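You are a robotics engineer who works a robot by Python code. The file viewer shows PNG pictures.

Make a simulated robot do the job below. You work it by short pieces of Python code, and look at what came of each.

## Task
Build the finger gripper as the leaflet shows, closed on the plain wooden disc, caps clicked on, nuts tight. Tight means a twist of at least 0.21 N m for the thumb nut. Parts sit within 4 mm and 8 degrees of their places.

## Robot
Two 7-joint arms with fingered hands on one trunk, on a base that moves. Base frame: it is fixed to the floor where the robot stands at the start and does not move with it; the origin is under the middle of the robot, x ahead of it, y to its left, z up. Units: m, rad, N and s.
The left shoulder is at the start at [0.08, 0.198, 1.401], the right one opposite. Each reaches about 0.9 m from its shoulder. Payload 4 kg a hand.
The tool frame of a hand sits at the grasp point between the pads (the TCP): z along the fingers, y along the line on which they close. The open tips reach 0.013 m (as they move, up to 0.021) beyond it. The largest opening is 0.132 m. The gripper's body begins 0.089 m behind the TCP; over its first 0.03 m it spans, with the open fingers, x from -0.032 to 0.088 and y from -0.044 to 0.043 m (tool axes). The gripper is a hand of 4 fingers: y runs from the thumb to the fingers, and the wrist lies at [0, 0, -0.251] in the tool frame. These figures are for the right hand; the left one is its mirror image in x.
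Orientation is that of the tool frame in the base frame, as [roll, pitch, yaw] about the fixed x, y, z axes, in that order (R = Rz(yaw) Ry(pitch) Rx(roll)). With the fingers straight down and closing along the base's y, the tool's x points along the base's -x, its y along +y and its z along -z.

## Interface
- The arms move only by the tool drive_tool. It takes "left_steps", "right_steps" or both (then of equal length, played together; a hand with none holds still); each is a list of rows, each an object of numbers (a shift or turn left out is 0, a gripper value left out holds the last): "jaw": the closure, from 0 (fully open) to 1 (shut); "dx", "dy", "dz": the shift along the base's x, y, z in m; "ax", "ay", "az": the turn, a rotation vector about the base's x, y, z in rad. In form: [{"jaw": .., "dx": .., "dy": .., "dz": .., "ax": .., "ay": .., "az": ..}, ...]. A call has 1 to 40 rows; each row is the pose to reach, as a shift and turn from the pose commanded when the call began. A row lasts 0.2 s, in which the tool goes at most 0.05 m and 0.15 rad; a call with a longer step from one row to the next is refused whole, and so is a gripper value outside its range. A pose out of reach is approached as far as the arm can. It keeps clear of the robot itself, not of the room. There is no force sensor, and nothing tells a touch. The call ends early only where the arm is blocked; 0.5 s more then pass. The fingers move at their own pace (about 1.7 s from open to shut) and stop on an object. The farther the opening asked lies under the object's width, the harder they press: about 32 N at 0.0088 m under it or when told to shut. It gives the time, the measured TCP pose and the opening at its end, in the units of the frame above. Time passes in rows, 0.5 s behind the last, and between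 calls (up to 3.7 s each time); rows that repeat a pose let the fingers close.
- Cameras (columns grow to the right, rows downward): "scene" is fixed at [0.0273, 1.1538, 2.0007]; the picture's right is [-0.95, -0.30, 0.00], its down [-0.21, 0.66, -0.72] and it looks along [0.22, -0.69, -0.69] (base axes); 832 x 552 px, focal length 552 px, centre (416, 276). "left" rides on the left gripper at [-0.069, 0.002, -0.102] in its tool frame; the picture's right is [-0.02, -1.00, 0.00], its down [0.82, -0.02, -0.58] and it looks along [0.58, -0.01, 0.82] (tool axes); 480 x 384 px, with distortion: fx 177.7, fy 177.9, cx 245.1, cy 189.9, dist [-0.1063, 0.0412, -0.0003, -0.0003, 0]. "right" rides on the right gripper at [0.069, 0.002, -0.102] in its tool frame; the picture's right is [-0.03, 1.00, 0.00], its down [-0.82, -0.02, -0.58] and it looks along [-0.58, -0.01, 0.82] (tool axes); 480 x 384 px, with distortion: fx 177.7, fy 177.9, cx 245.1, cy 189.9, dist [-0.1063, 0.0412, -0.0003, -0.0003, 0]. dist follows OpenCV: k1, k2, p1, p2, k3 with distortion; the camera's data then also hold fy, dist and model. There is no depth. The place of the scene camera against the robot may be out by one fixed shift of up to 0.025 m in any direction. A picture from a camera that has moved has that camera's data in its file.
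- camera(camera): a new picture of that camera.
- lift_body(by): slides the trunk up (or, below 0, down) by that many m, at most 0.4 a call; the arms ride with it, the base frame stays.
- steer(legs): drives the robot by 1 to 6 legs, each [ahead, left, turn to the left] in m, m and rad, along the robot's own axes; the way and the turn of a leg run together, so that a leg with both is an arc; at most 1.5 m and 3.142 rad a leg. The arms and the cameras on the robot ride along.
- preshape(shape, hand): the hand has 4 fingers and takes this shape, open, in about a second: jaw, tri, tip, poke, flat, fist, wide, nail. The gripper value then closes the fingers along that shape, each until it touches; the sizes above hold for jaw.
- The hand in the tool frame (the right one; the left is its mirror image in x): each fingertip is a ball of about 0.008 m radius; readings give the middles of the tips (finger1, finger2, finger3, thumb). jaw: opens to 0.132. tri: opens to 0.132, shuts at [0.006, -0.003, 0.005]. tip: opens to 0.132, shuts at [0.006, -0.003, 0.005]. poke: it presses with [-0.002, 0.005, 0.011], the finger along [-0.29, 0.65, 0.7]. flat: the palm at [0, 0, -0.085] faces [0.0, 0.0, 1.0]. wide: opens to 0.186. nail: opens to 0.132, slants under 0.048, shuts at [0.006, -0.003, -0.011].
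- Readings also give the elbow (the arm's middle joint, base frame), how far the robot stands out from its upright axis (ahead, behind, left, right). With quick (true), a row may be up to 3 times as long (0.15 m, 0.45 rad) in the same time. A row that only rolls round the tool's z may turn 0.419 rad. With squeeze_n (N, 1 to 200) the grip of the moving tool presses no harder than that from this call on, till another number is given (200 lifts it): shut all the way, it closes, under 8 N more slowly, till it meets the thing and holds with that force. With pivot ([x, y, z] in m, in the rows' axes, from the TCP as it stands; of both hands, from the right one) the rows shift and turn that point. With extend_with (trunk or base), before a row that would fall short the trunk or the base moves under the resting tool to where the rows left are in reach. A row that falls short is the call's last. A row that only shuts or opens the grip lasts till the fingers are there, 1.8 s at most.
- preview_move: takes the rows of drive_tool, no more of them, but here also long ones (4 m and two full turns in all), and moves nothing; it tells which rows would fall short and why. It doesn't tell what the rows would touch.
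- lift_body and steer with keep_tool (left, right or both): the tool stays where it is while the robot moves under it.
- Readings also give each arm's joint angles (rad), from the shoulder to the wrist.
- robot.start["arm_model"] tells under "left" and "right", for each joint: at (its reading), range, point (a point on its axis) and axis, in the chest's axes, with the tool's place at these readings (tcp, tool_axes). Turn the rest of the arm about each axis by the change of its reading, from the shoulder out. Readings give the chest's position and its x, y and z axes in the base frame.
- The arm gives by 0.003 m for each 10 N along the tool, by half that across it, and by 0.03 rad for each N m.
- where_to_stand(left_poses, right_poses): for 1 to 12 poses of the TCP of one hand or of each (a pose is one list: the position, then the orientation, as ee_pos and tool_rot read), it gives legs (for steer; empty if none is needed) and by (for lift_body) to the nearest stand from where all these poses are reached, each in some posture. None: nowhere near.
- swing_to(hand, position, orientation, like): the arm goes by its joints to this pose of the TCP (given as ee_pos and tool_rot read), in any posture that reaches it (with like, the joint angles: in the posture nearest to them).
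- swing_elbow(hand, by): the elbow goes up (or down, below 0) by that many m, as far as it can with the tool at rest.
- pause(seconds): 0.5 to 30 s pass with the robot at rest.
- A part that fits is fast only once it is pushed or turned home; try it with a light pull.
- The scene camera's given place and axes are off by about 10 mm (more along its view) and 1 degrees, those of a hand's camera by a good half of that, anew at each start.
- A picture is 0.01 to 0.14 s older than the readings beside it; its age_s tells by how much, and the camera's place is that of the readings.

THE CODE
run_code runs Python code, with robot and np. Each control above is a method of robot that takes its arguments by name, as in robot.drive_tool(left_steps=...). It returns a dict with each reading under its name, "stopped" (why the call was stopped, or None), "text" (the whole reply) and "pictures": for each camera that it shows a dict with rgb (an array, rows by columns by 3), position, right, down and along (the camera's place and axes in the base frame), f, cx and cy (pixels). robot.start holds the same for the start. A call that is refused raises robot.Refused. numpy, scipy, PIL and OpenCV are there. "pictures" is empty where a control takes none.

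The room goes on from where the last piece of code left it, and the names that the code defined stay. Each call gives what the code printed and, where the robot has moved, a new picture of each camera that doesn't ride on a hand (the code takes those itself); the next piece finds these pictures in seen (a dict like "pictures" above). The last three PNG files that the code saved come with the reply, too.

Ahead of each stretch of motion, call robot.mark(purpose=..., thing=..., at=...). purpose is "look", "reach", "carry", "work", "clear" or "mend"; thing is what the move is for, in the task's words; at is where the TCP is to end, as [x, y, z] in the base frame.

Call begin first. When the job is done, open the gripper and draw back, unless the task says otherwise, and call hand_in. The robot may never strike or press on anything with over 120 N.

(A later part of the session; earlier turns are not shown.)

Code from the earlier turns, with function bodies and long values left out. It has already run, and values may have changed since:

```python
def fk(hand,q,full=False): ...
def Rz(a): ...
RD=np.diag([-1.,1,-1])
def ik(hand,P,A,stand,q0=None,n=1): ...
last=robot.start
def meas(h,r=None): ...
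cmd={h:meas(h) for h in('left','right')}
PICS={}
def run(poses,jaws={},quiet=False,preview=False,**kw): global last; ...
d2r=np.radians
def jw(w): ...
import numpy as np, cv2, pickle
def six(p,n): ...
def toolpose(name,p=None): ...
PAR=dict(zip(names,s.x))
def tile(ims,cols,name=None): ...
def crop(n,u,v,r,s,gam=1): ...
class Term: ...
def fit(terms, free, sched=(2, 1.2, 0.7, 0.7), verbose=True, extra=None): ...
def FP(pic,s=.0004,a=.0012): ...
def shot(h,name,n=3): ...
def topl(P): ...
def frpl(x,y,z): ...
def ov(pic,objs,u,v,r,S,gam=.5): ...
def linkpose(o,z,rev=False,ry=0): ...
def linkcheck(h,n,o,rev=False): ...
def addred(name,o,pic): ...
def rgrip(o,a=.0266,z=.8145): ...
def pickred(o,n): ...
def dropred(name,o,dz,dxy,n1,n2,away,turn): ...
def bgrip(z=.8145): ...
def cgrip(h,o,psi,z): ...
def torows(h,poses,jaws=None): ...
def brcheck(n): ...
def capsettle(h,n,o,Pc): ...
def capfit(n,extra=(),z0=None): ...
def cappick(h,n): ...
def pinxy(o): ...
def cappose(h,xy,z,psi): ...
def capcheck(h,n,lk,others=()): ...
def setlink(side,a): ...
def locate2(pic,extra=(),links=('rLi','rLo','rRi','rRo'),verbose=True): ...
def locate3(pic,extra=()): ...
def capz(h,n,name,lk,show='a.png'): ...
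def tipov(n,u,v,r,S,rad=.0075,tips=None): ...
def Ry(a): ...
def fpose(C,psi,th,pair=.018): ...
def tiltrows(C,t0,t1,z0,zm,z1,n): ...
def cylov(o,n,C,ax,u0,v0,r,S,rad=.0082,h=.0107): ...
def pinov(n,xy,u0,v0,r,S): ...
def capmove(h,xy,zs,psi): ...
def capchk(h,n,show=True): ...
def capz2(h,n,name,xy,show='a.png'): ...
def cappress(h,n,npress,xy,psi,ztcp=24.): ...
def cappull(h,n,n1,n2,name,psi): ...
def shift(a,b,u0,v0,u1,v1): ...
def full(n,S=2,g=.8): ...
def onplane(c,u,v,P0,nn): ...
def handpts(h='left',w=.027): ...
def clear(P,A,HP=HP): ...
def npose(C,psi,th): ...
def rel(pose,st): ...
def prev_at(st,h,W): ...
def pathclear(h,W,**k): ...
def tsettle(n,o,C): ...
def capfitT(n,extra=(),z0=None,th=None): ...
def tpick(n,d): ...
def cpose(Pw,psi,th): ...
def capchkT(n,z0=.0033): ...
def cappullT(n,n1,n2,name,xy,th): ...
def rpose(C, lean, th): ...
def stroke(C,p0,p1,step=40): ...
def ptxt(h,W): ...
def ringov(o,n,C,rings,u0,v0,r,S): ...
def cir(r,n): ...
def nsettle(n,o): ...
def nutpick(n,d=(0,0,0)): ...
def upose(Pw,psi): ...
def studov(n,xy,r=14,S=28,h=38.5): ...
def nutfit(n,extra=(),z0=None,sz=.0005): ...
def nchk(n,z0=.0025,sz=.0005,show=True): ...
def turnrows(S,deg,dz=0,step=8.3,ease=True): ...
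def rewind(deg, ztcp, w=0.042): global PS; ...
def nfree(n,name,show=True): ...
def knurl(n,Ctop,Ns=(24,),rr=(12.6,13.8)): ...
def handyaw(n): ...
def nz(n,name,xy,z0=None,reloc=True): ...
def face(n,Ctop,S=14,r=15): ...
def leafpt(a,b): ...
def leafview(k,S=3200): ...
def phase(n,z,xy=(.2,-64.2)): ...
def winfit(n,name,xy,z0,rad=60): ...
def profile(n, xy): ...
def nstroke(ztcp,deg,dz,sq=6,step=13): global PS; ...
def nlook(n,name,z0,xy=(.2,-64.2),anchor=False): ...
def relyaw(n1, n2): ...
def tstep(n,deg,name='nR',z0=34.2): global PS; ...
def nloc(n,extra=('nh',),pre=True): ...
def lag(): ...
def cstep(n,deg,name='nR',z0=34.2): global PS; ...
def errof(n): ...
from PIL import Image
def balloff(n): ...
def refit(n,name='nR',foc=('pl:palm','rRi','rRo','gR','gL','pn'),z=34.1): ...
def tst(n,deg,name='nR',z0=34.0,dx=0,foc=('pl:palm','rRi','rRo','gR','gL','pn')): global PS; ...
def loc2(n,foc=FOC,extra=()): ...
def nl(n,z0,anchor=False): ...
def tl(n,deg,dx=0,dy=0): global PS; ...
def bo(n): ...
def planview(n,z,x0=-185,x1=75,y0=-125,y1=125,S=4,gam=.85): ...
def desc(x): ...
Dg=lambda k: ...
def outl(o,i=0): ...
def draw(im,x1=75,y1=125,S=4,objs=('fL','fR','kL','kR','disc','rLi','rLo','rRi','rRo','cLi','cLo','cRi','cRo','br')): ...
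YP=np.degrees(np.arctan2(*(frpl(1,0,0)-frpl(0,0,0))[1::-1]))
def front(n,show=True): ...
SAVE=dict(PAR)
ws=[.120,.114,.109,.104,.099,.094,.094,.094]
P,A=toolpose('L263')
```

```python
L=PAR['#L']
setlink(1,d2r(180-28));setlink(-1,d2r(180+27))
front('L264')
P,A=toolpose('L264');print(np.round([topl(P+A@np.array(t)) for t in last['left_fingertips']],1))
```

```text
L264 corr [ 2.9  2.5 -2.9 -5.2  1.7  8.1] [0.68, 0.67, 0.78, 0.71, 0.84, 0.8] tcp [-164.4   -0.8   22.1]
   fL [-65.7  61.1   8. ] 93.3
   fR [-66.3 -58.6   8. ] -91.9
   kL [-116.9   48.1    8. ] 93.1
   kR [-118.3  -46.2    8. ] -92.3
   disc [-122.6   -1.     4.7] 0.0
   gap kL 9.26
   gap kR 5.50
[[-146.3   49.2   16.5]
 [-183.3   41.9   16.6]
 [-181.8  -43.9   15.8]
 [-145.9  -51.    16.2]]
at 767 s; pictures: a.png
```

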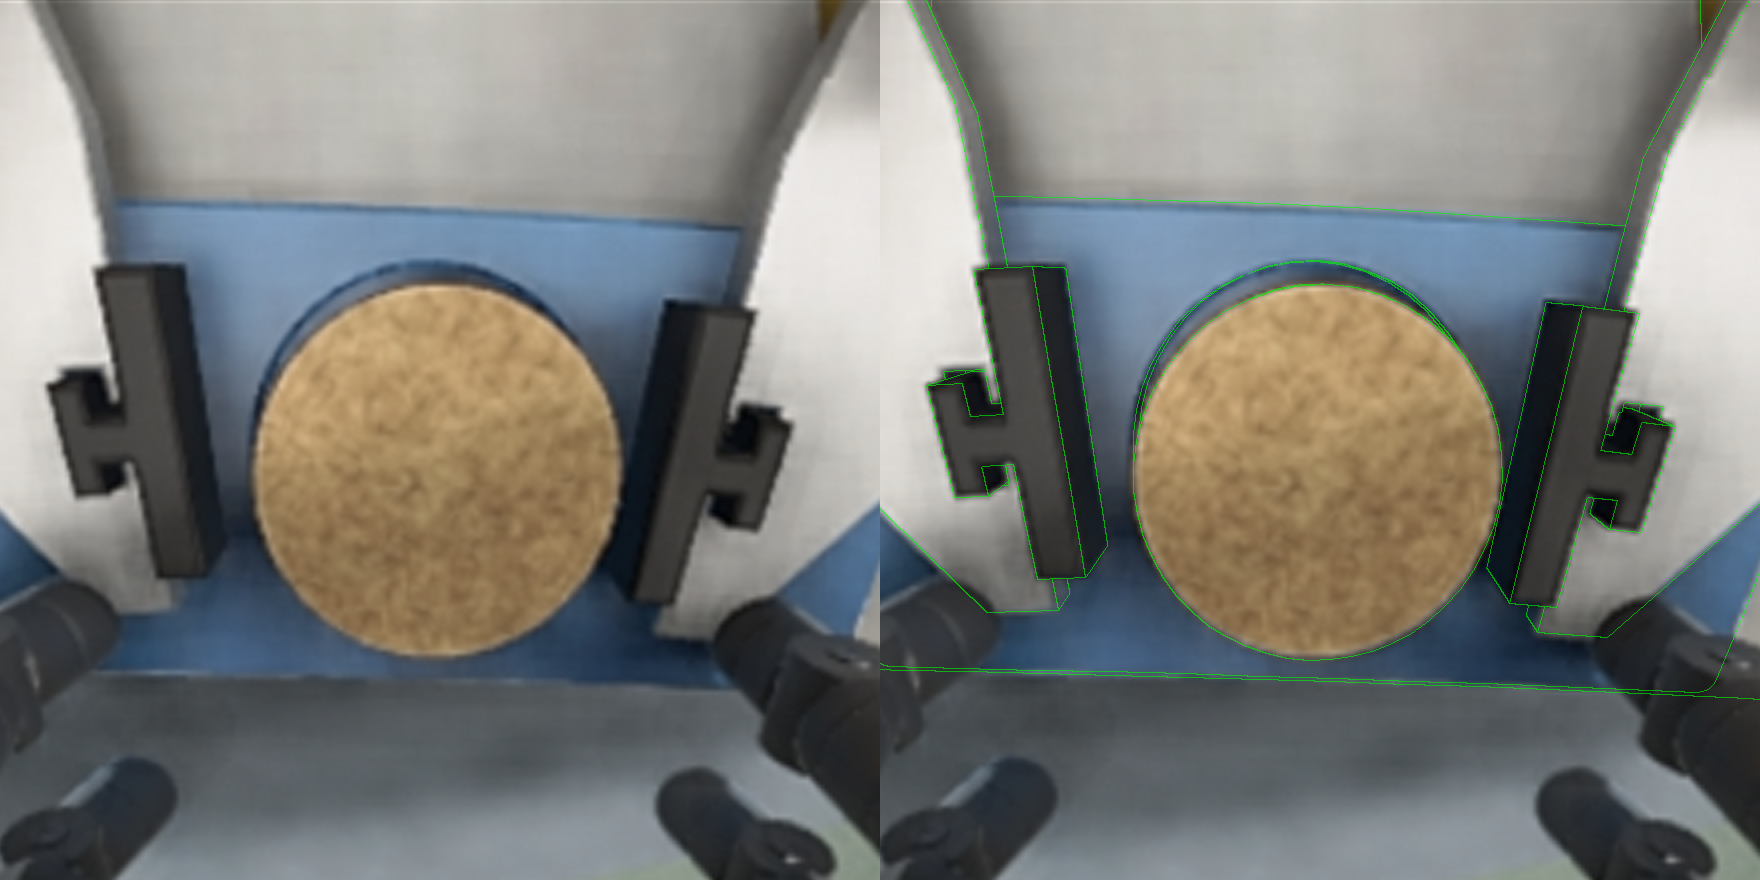

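```python
def barpose(xy,z,psi):
    # far pair's ball centre at plate point xy, TCP at plate height z
    A=Rz(d2r(psi+YP))@RD;return frpl(*xy,z+11)-A@np.array([.018,0,-.011]),A
capL=np.array([-66.5,100.2]);uL=np.array([np.cos(d2r(70)),np.sin(d2r(70))])
hov=barpose(capL+uL*25,42,75-360)
P,A=cmd['left'];back=frpl(-4,0,0)-frpl(0,0,0)
rowsA=[(P+back*.6,A),(P+back+[0,0,.004],A),(P+back+[0,0,.018],A)]
P1=rowsA[-1][0];C1=P1+[0,.01,.045];C2=hov[0]+[-.02,-.01,.035]
tt=np.linspace(0,1,200)[:,None];Bz=(1-tt)**3*P1+3*tt*(1-tt)**2*C1+3*tt**2*(1-tt)*C2+tt**3*hov[0];Ls=np.r_[0,np.cumsum(np.linalg.norm(np.diff(Bz,axis=0),axis=1))]
w=np.array([.9,1,1,1,1,1,1,1,1,.8,.5]);f=np.cumsum(w)/w.sum()
rowsB=[(np.array([np.interp(s*Ls[-1],Ls,Bz[:,k]) for k in range(3)]),Rz(d2r(75*s))@A) for s in f]
jB=[jw(.115)]*3+[jw(.115),jw(.1)]+[1.]*9
print(np.round([topl(r[0]) for r in rowsA+rowsB]))
r=run({'left':rowsA+rowsB+[barpose(capL+uL*25,18.5,75),barpose(capL+uL*0,18.5,75)]},preview=True)
```

```text
[[-166.   -0.   21.]
 [-167.   -0.   25.]
 [-167.   -0.   39.]
 [-163.    8.   53.]
 [-154.   23.   62.]
 [-143.   38.   67.]
 [-131.   54.   70.]
 [-119.   69.   70.]
 [-106.   84.   70.]
 [ -94.  100.   67.]
 [ -81.  114.   63.]
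 [ -69.  128.   57.]
 [ -59.  137.   49.]
 [ -53.  141.   42.]]
every row is in reach
left fingertips at the last pose, as now bent (base frame): [[0.584, 0.53, 0.845], [0.577, 0.494, 0.844], [0.682, 0.463, 0.844], [0.693, 0.497, 0.844]]
at 767 s; pictures: scene
```

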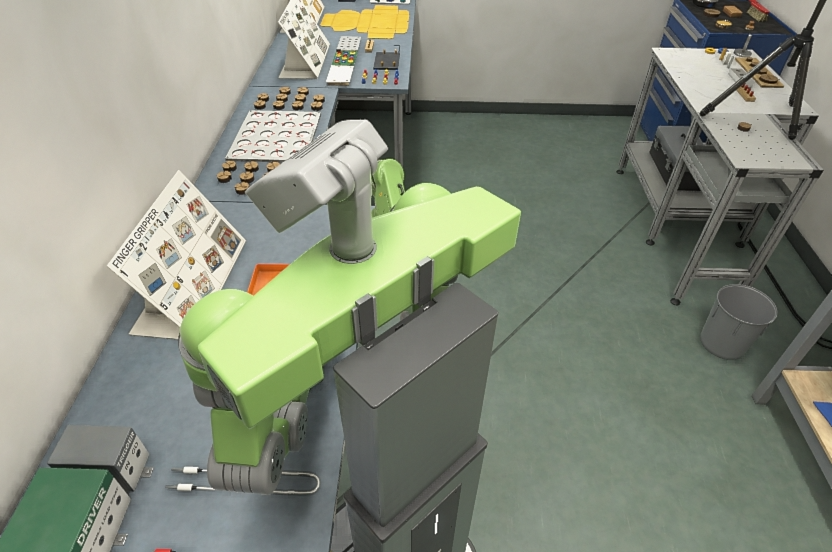

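```python
stand=(0.2874,0.6048,-0.508,1.289);q=np.array(last['left_joint angles'])
for Pp,Ap in (rowsB+[barpose(capL+uL*25,18.5,75),barpose(capL+uL*2,18.5,75)])[::2]:
    e,q=ik('left',Pp,Ap,stand,q)[0];pts=fk('left',q,True)[2]@Rz(stand[2]).T+[stand[0],stand[1],stand[3]]
    print('%.4f'%e,np.round(q,2),'elbow',np.round(pts[3],3),'p2',np.round(pts[2],3))
```

```text
0.0000 [-0.84 -0.49  1.25  1.23  1.1  -2.64 -2.18] elbow [0.466 0.677 1.045] p2 [0.434 0.815 1.141]
0.0000 [-0.76 -0.63  1.38  1.25  1.12 -2.66 -1.98] elbow [0.464 0.699 1.056] p2 [0.422 0.833 1.154]
0.0000 [-0.65 -0.75  1.44  1.3   1.11 -2.65 -1.84] elbow [0.46  0.719 1.06 ] p2 [0.406 0.843 1.166]
0.0000 [-0.53 -0.82  1.45  1.35  1.08 -2.62 -1.73] elbow [0.454 0.734 1.061] p2 [0.39  0.845 1.175]
0.0000 [-0.41 -0.85  1.42  1.39  1.04 -2.57 -1.64] elbow [0.449 0.743 1.057] p2 [0.375 0.839 1.179]
0.0000 [-0.34 -0.85  1.39  1.38  0.98 -2.49 -1.6 ] elbow [0.446 0.745 1.052] p2 [0.369 0.832 1.178]
0.0000 [-0.41 -0.78  1.33  1.32  0.9  -2.38 -1.61] elbow [0.452 0.739 1.045] p2 [0.38  0.832 1.17 ]
at 767 s; pictures: none, as the robot has not moved
```

```python
robot.mark(purpose='mend',thing='finger plates',at=[float(x) for x in barpose(capL+uL*25,18.5,75)[0]])
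run({'left':rowsA+rowsB},{'left':jB},quiet=True,squeeze_n=9);PS=-360+75+YP
print(last['stopped'],last['left_fingertips'],last['left_joint angles'],last['chest position'])
shot('left','L265');Image.fromarray(full('L265',3)).save('a.png')
```

```text
None [[-0.0182, 0.0304, -0.0114], [0.0187, 0.0354, -0.0057], [0.0178, -0.0357, -0.0044], [-0.0173, -0.0384, -0.0023]] [-0.34, -0.88, 1.422, 1.374, 0.962, -2.466, -1.621] [0.2884, 0.6018, 1.2876]
at 772 s; pictures: scene, a.png
```

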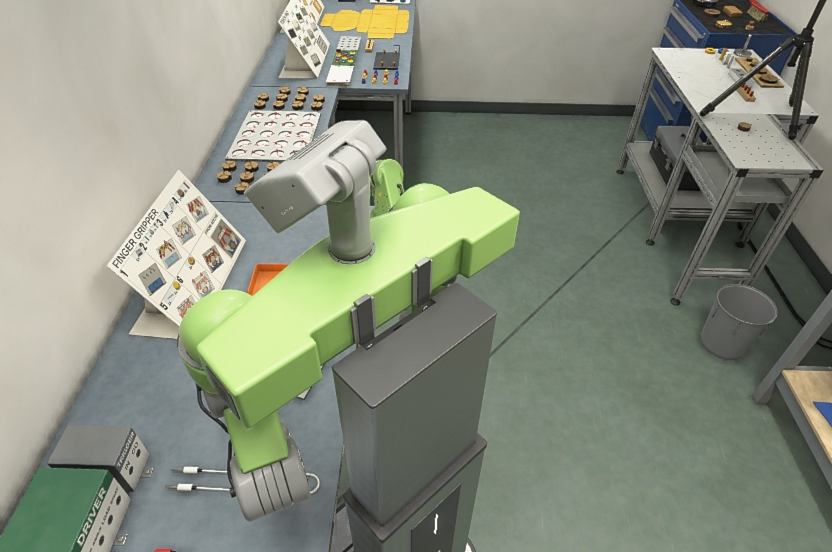

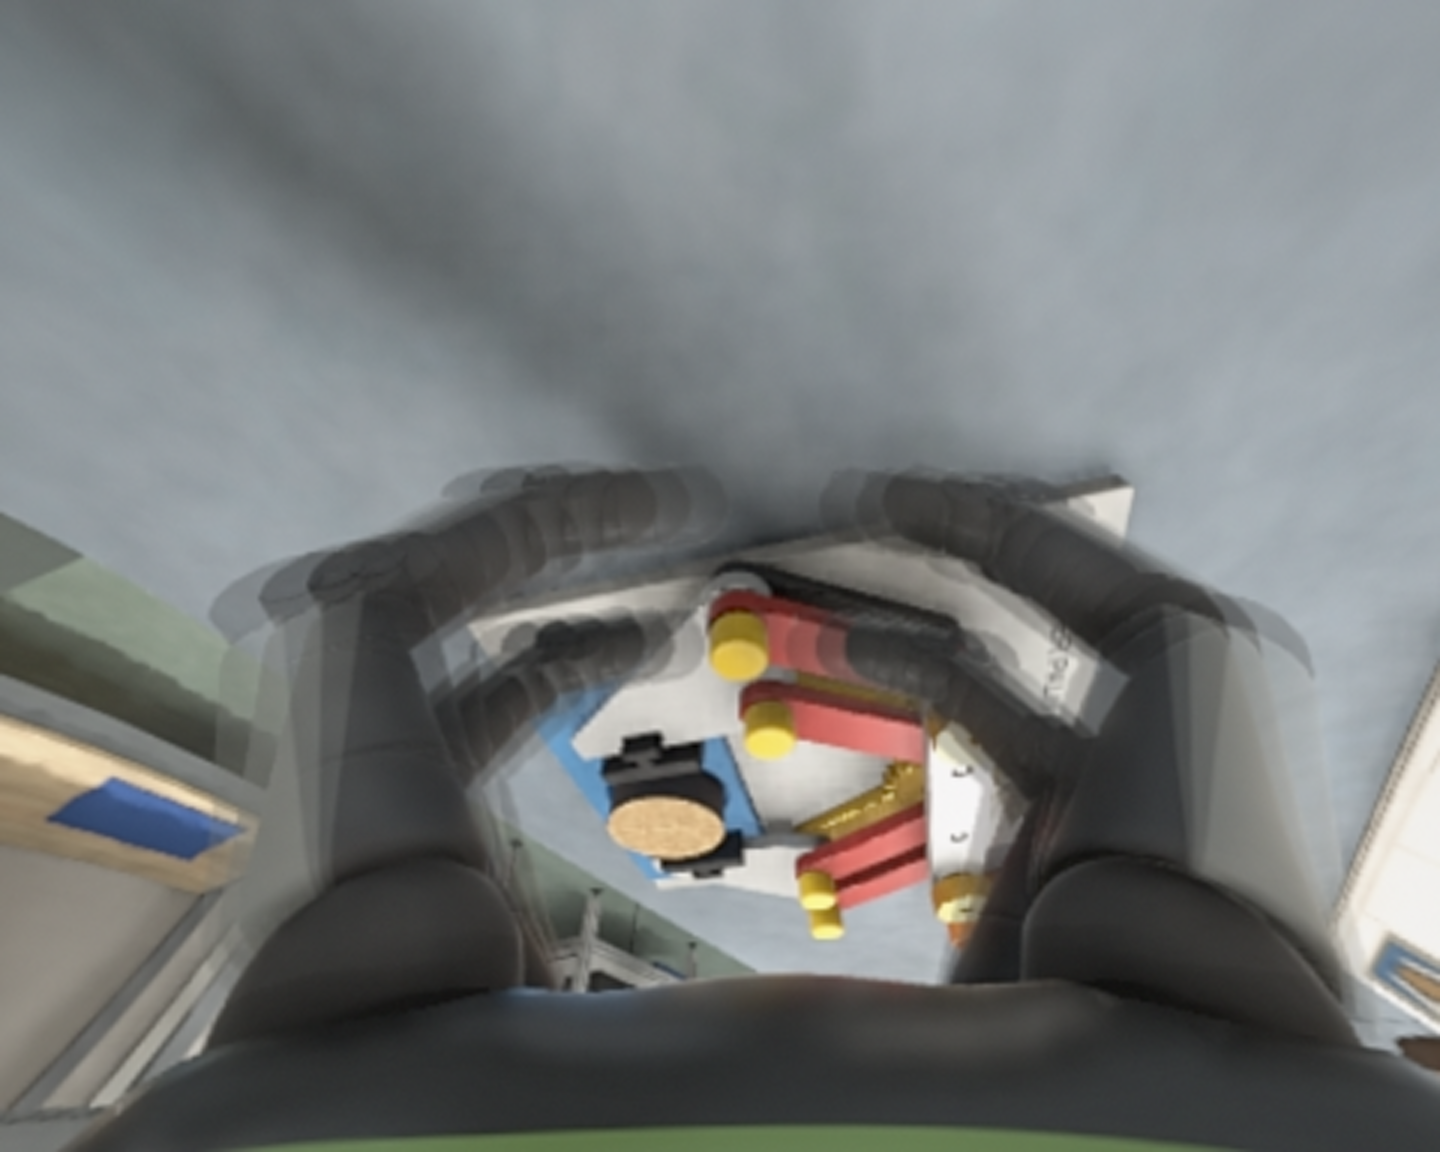

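```python
shot('left','L266');PICS['L266']['tips']=np.array([[-.018,.005,-.011],[.018,.005,-.011],[.018,-.005,-.011],[-.018,-.005,-.011]]);PICS['L266']['w']=0.
ASM=['gL','gR','dL','fL','fR','kL','kR','disc','rRo','rRi','rLi','rLo','br','cLi','cLo','cRi','cRo']
tile([crop('L266',253,230,110,4,.9),ov('L266',['pl']+ASM,253,230,110,4,.9)],2,'a.png')
```

```text
at 772 s; pictures: a.png
```

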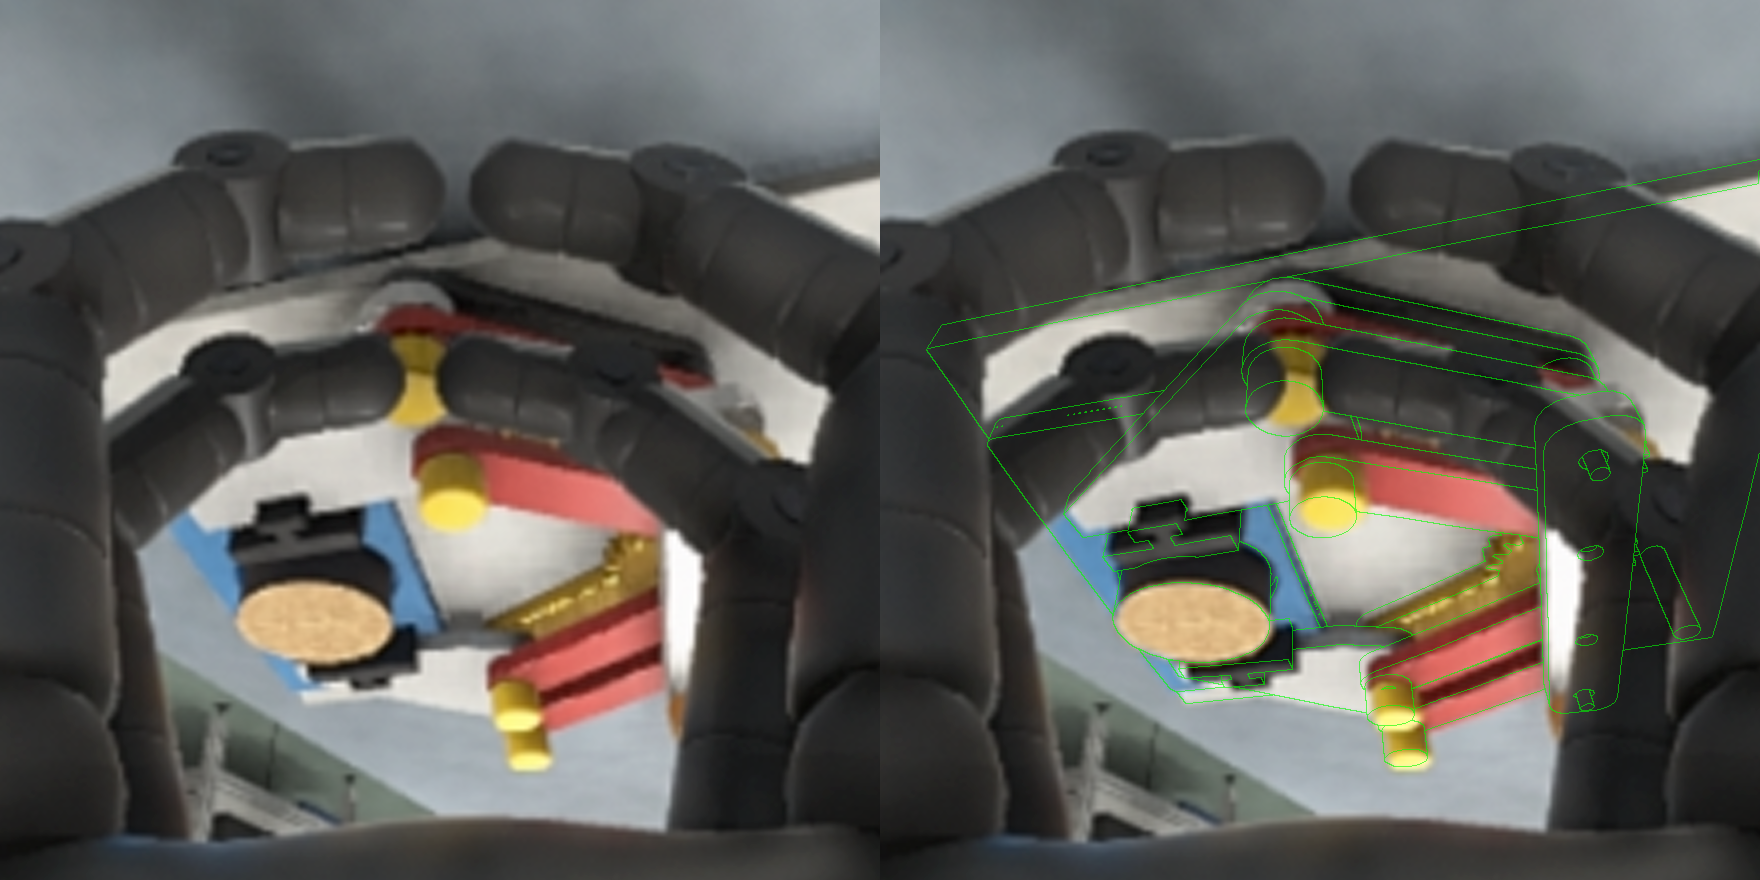

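```python
def side(n,caps=('cLo','cLi','cRi','cRo'),show=True,u=253,v=240,r=80):
    objs=['pl']+ASM
    for k in 'x y z rx ry rz'.split(): PAR[n+'.'+k]=0
    for sch in((3,2.5,2),(1.5,1.2,.7,.7)):
        T=[];names=[]
        for o in('pl','disc','br','fL','fR','kL','kR','rLi','rRi')+tuple(caps):
            try:
                t=Term(n,objs,focus=o,r=3,dil=4,SS=3,sd=.1)
                if t.m.sum()>60: T.append(t);names.append(o)
            except Exception as e: pass
        fr=dict(FP(n,.0012,.0015))
        for o in('fL','fR','kL','kR'): fr.update({o+'.x':.003,o+'.y':.005,o+'.rz':.03})
        for o in caps: fr.update({o+'.x':.003,o+'.y':.005})
        fr.update({'disc.x':.0005,'disc.y':.001,'rLi.rz':.05,'rRi.rz':.05})
        fit(T,fr,sched=sch,verbose=0)
    print(n,'corr',np.round(six(PAR,n)*1e3,1),{o:round(float(t.q),2) for o,t in zip(names,T)},'tcp',np.round(topl(toolpose(n)[0]),1))
    for o in('fL','fR','kL','kR','disc','rLi','rRi')+tuple(caps): print('  ',o,np.round(six(PAR,o)[:3]*1e3,1),np.round(np.degrees(six(PAR,o)[5]),1))
    if show: tile([crop(n,u,v,r,5,.9),ov(n,objs,u,v,r,5,.9)],2,'a.png')
keep={k:PAR[k] for k in PAR if k.split('.')[0] in('fL','fR','kL','kR')}
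setlink(1,d2r(180-29.5));PAR.update(keep)
side('L265')
```

```text
L265 corr [-0.8  1.3  0.9  3.  -1.9  3.2] {'pl': 0.67, 'disc': 0.96, 'br': 0.36, 'fL': 0.76, 'fR': 0.9, 'kL': 0.97, 'kR': 0.97, 'rLi': 0.56, 'rRi': 0.88, 'cLo': 0.77, 'cLi': 0.91, 'cRi': 0.91, 'cRo': 0.95} tcp [-54.  141.2  41.8]
   fL [-65.2  62.4   8. ] 93.1
   fR [-65.7 -60.2   8. ] -89.1
   kL [-114.9   50.7    8. ] 92.1
   kR [-117.   -50.3    8. ] -91.4
   disc [-122.    -1.3    4.7] 0.0
   rLi [-0.  24.4 15.5] 148.3
   rRi [ -0.  -24.5  15.5] 210.6
   cLo [-65.1 101.6  24. ] 0.0
   cLi [-64.   61.9  23.7] 0.0
   cRi [-65.3 -63.8  24.2] 0.0
   cRo [ -66.2 -101.7   24.5] 0.0
at 772 s; pictures: a.png
```

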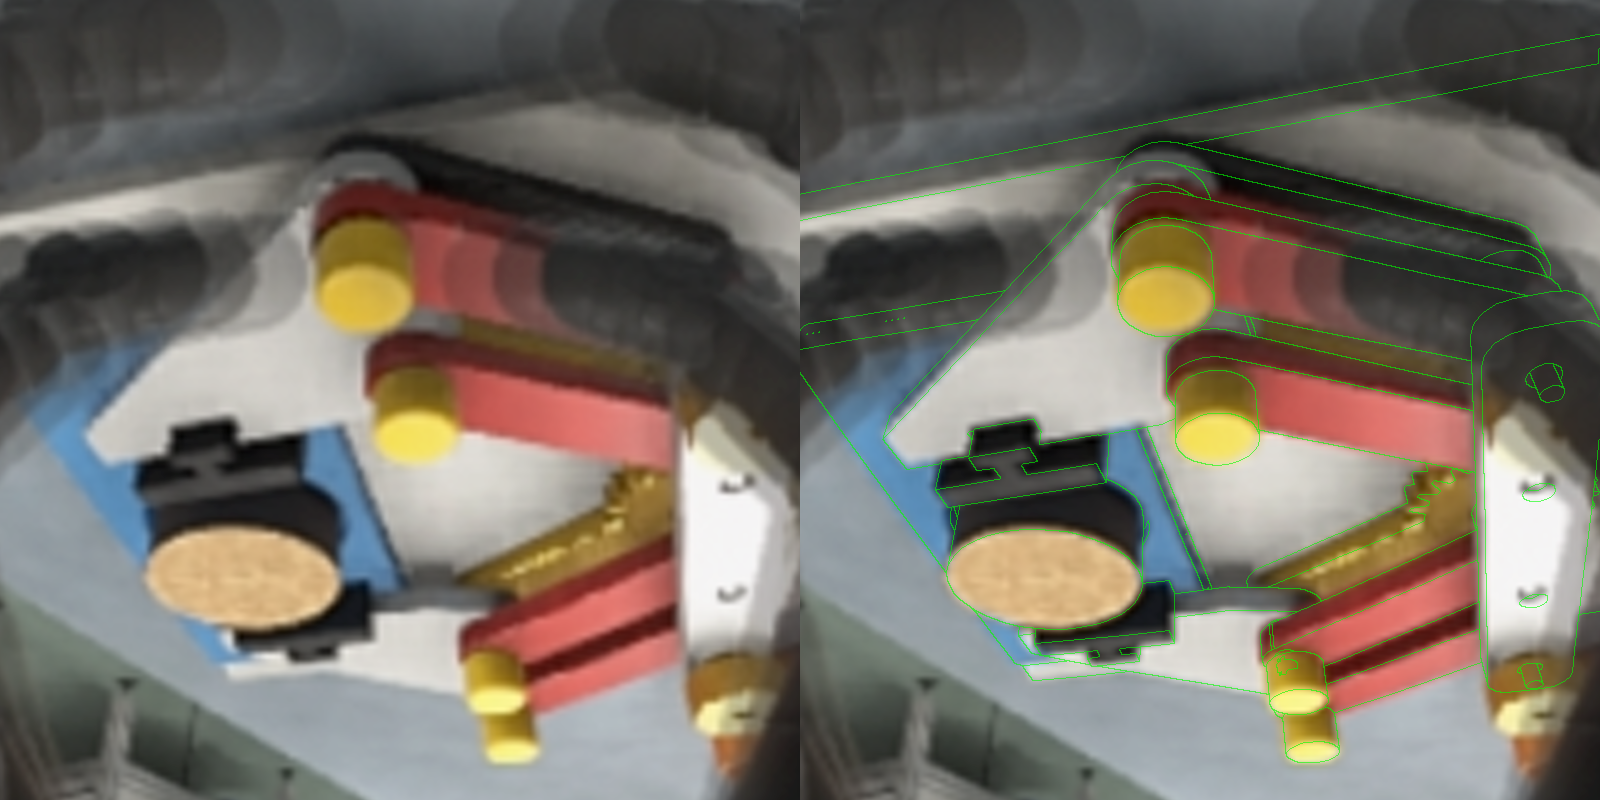

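```python
cmd['left']=(toolpose('L265')[0],cmd['left'][1])
u75=np.array([np.cos(d2r(75)),np.sin(d2r(75))])
def capat(a): return np.array([-75.2*np.cos(d2r(a)),64.15+75.2*np.sin(d2r(a))])
print(capat(29.9),capat(18.8))
rows=[barpose(capat(29.9)+u75*d,z,75) for d,z in((24,33),(23,24),(21,19.8),(17,19.3))]+[barpose(capat(a)+u75*14.8,19.3,75) for a in(28.5,26,23.5,21.3,19.6,18.8)]
robot.mark(purpose='work',thing='finger plates',at=[float(x) for x in rows[-1][0]])
run({'left':rows},quiet=True);print(last['stopped'],last['left_fingertips'],np.round((meas('left')[0]-cmd['left'][0])*1e3,1))
shot('left','L267');setlink(1,d2r(180-19));setlink(-1,d2r(180+22))
tile([crop('L267',253,240,90,5,.9),ov('L267',['pl']+ASM,253,240,90,5,.9)],2,'a.png')
```

```text
[-65.1906 101.6363] [-71.188   88.3844]
None [[-0.0181, 0.0021, -0.0122], [0.0187, 0.0029, -0.012], [0.0185, -0.0047, -0.0113], [-0.0182, -0.0063, -0.0122]] [ 0.7 -0.8  1.8]
at 775 s; pictures: scene, a.png
```

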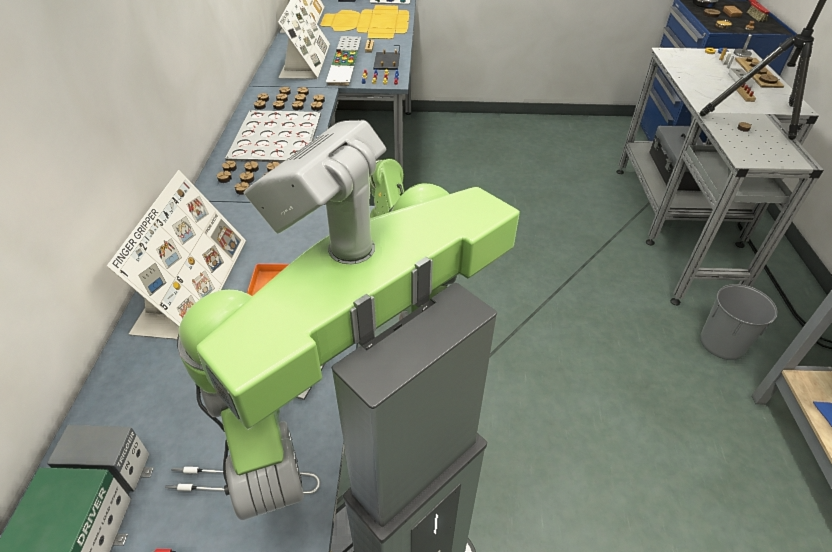

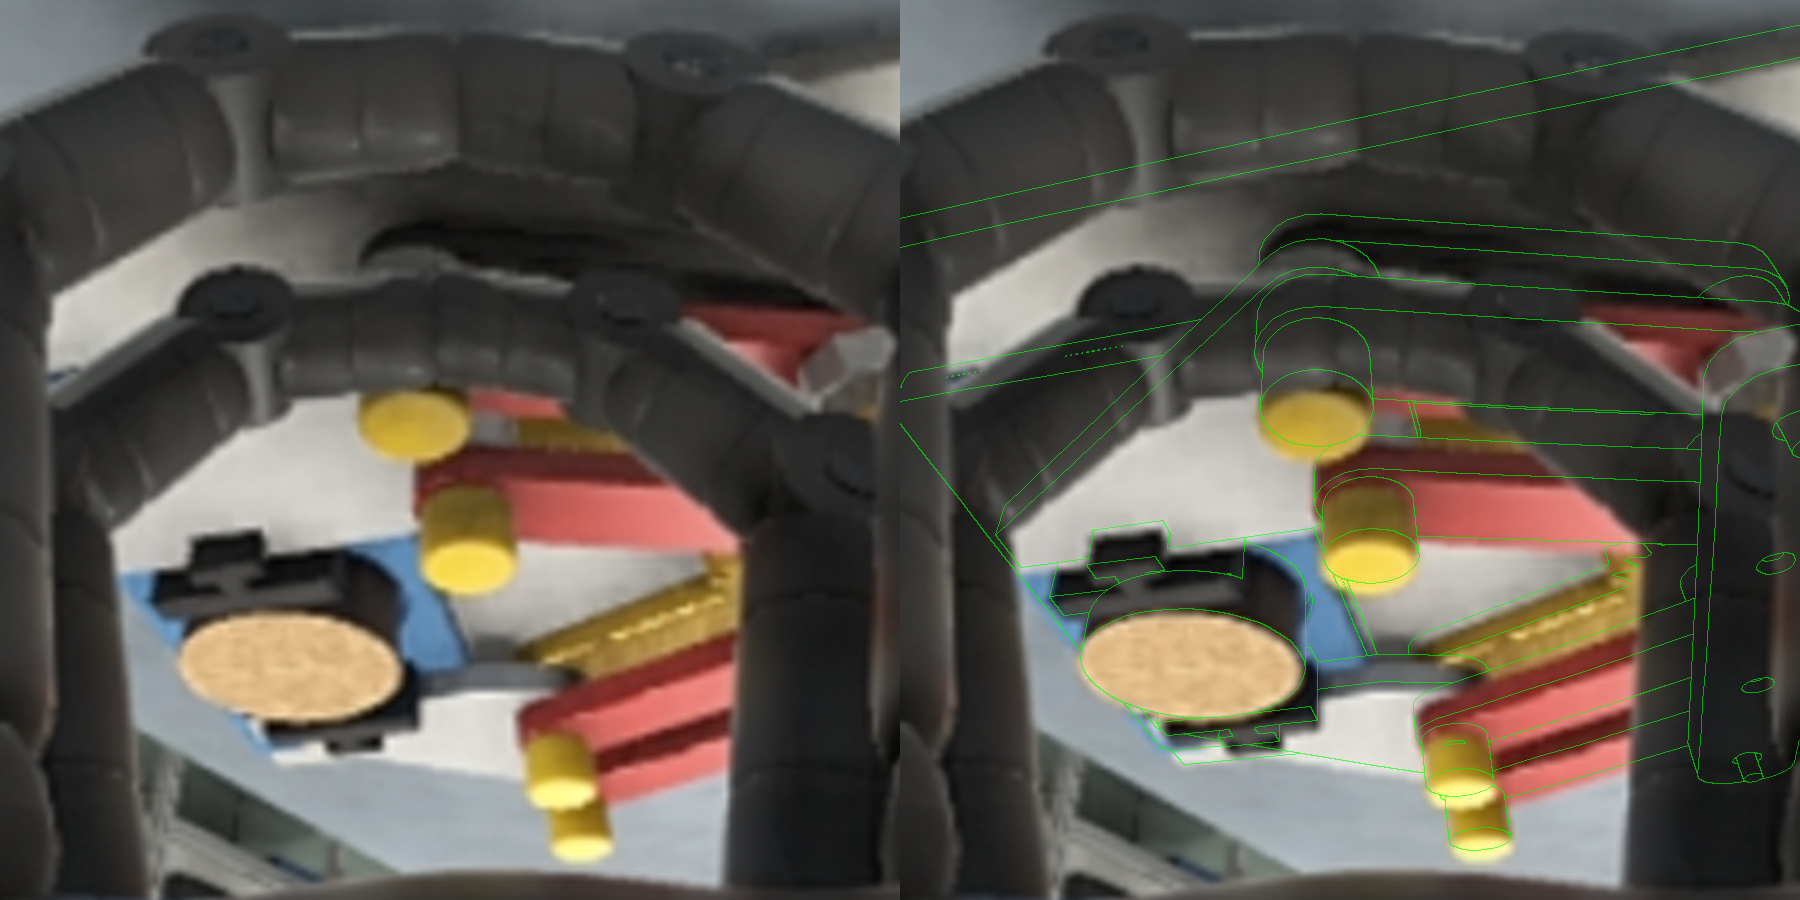

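```python
side('L267',v=250);print(np.round((toolpose('L267')[0]-cmd['left'][0])*1e3,1))
```

```text
L267 corr [-0.2 -0.2 -2.5 -1.7  0.5  1.9] {'pl': 0.74, 'disc': 0.91, 'fL': 0.92, 'fR': 0.88, 'kL': 0.89, 'kR': 0.93, 'rLi': 0.91, 'rRi': 0.87, 'cLo': 0.91, 'cLi': 0.9, 'cRi': 0.92, 'cRo': 0.96} tcp [-62.2 119.1  18.6]
   fL [-79.9  46.9   8. ] 85.0
   fR [-68.9 -53.6   8. ] -87.1
   kL [-122.1   39.     8. ] 89.8
   kR [-120.1  -45.6    8. ] -90.2
   disc [-122.     0.3    4.7] 0.0
   rLi [-0.  24.4 15.5] 160.5
   rRi [ -0.  -24.5  15.5] 203.5
   cLo [-71.8  87.5  24. ] 0.0
   cLi [-71.5  48.3  23.7] 0.0
   cRi [-69.1 -55.2  24.2] 0.0
   cRo [-69.3 -91.   24.5] 0.0
[ 0.5 -1.  -0.7]
at 775 s; pictures: a.png
```

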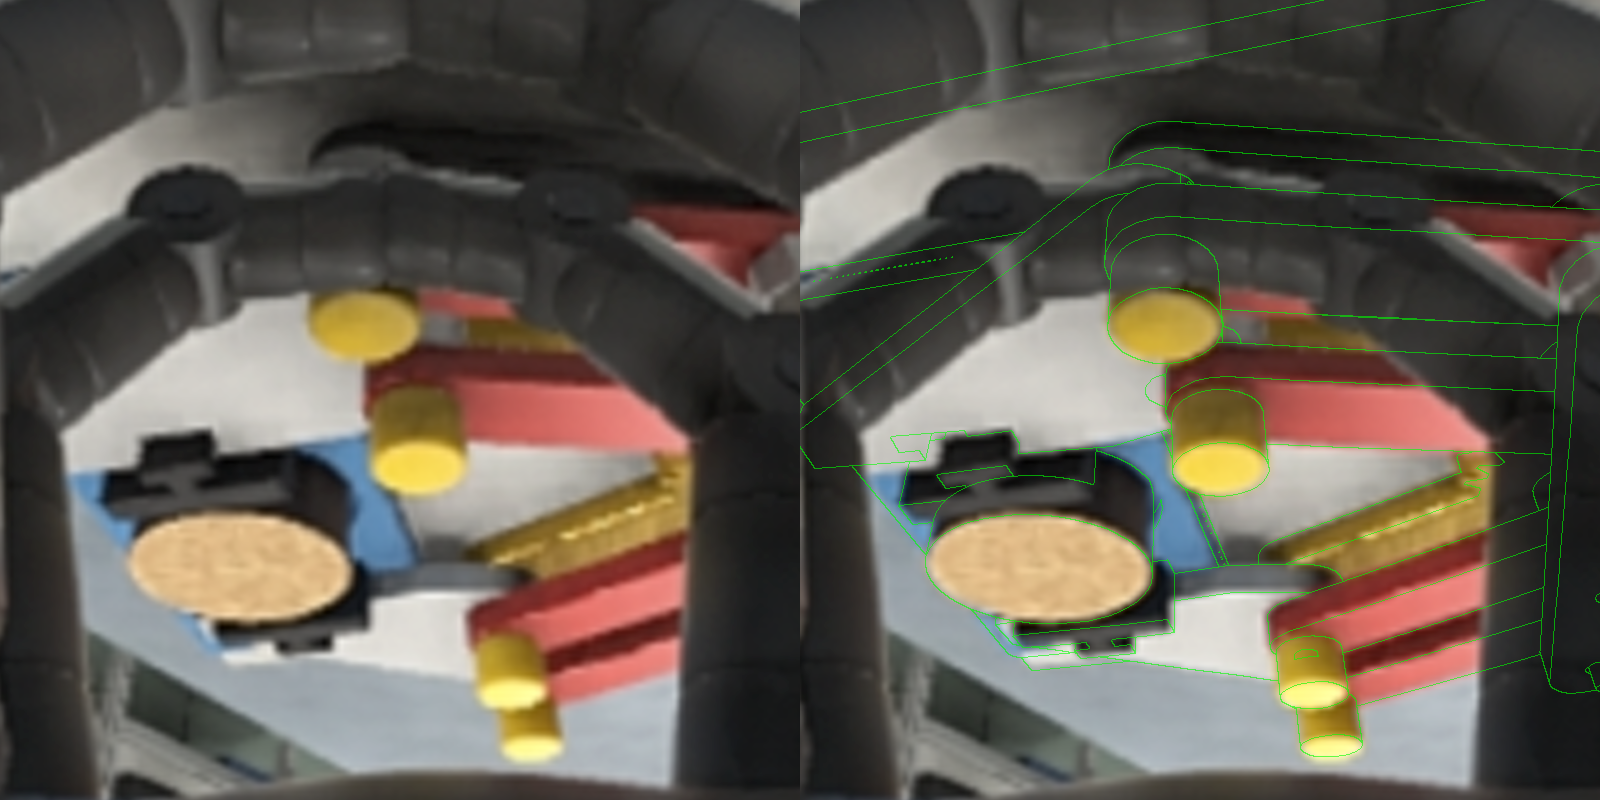

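```python
setlink(1,d2r(180-18.6));PAR['kL.y']=.039
cmd['left']=(toolpose('L267')[0],cmd['left'][1]);P,A=cmd['left'];p0=topl(P)
way=[(p0[0]+1,p0[1]+3.5,21,75),(p0[0]+1.5,p0[1]+5,35,75),(-62,114,50,77),(-64,88,56,80),(-66,54,58,83),(-67,20,58,86),(-68,-14,58,89),(-68,-44,58,91),(-68,-62,58,92)]
rows=[(frpl(x,y,z),Rz(d2r(p+YP))@RD) for x,y,z,p in way]
robot.mark(purpose='reach',thing='finger plates',at=[float(x) for x in frpl(-60,-132,19.3)])
run({'left':rows},quiet=True);PS=-360+92+YP;print(last['stopped'],last['left_fingertips'])
shot('left','L268');tile([full('L268'),ov('L268',['pl']+ASM,140,100,120,4,.9)],2,'a.png')
```

```text
None [[-0.0181, 0.0021, -0.0122], [0.0187, 0.0029, -0.012], [0.0185, -0.0047, -0.0113], [-0.0182, -0.0063, -0.0122]]
at 777 s; pictures: scene, a.png
```

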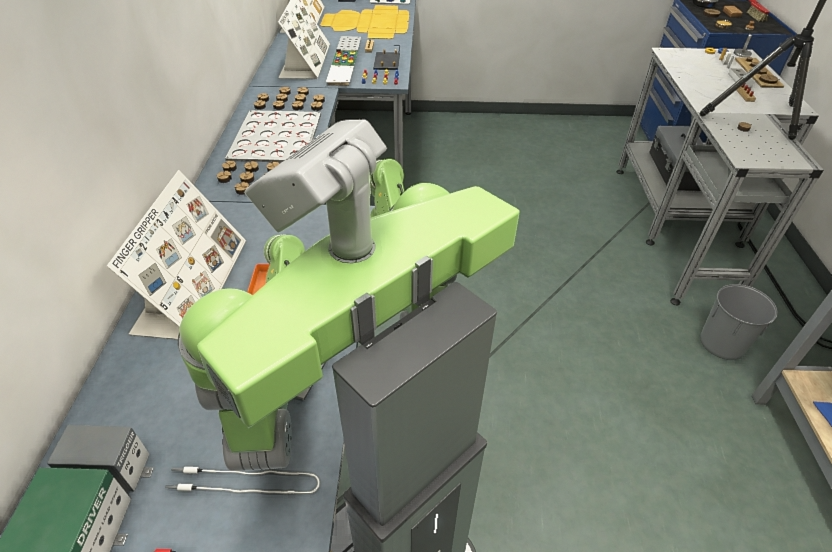

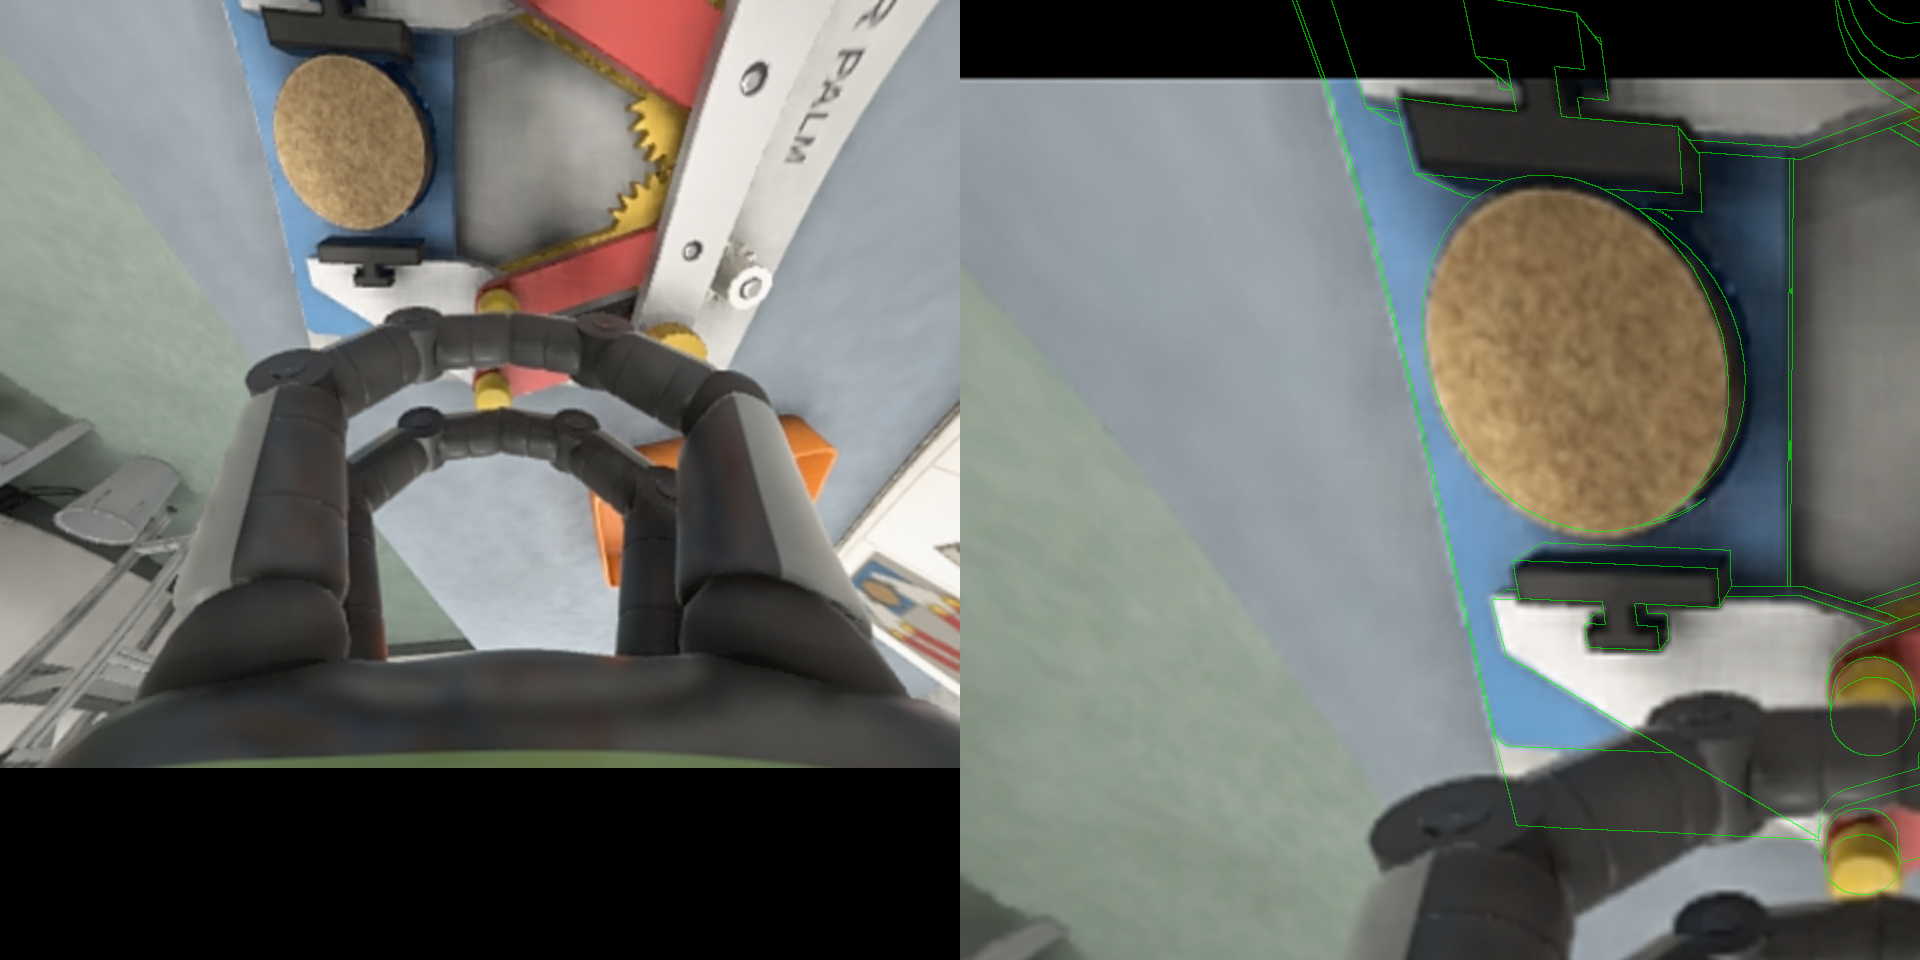

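```python
def gaps():
    c=six(PAR,'disc')[:2]*1e3
    for o in('kL','kR'):
        q=outl(o);a,b=q[7,:2],q[10,:2];u=(b-a)/np.linalg.norm(b-a);print('   gap',o,'%.2f'%(abs(u[0]*(c-a)[1]-u[1]*(c-a)[0])-PAR['#disc.r']*1e3))
PAR['disc.y']=-.001
for o in('gR','dR','rRo'): PAR[o+'.rz']=d2r(203.5)
side('L268',caps=('cRi','cRo'),u=200,v=100,r=90);gaps()
Image.fromarray(crop('L268',175,70,70,10,.55)).save('b.png')
```

```text
L268 corr [-0.1  0.1  0.2  0.2 -1.2 -1.5] {'pl': 0.47, 'disc': 0.59, 'br': 0.7, 'fL': 0.59, 'fR': 0.68, 'kL': 0.67, 'kR': 0.82, 'rLi': 0.87, 'rRi': 0.73, 'cRi': 0.74, 'cRo': 0.6} tcp [-68.8 -62.8  59.7]
   fL [-70.1  50.2   8. ] 91.4
   fR [-68.9 -55.3   8. ] -88.7
   kL [-122.    40.1    8. ] 90.6
   kR [-120.2  -46.8    8. ] -89.4
   disc [-121.8   -0.9    4.7] 0.0
   rLi [-0.  24.4 15.5] 159.7
   rRi [ -0.  -24.5  15.5] 204.3
   cRi [-69.1 -55.9  24.2] 0.0
   cRo [-68.1 -97.2  24.5] 0.0
   gap kL 1.53
   gap kR 6.37
at 777 s; pictures: a.png, b.png
```

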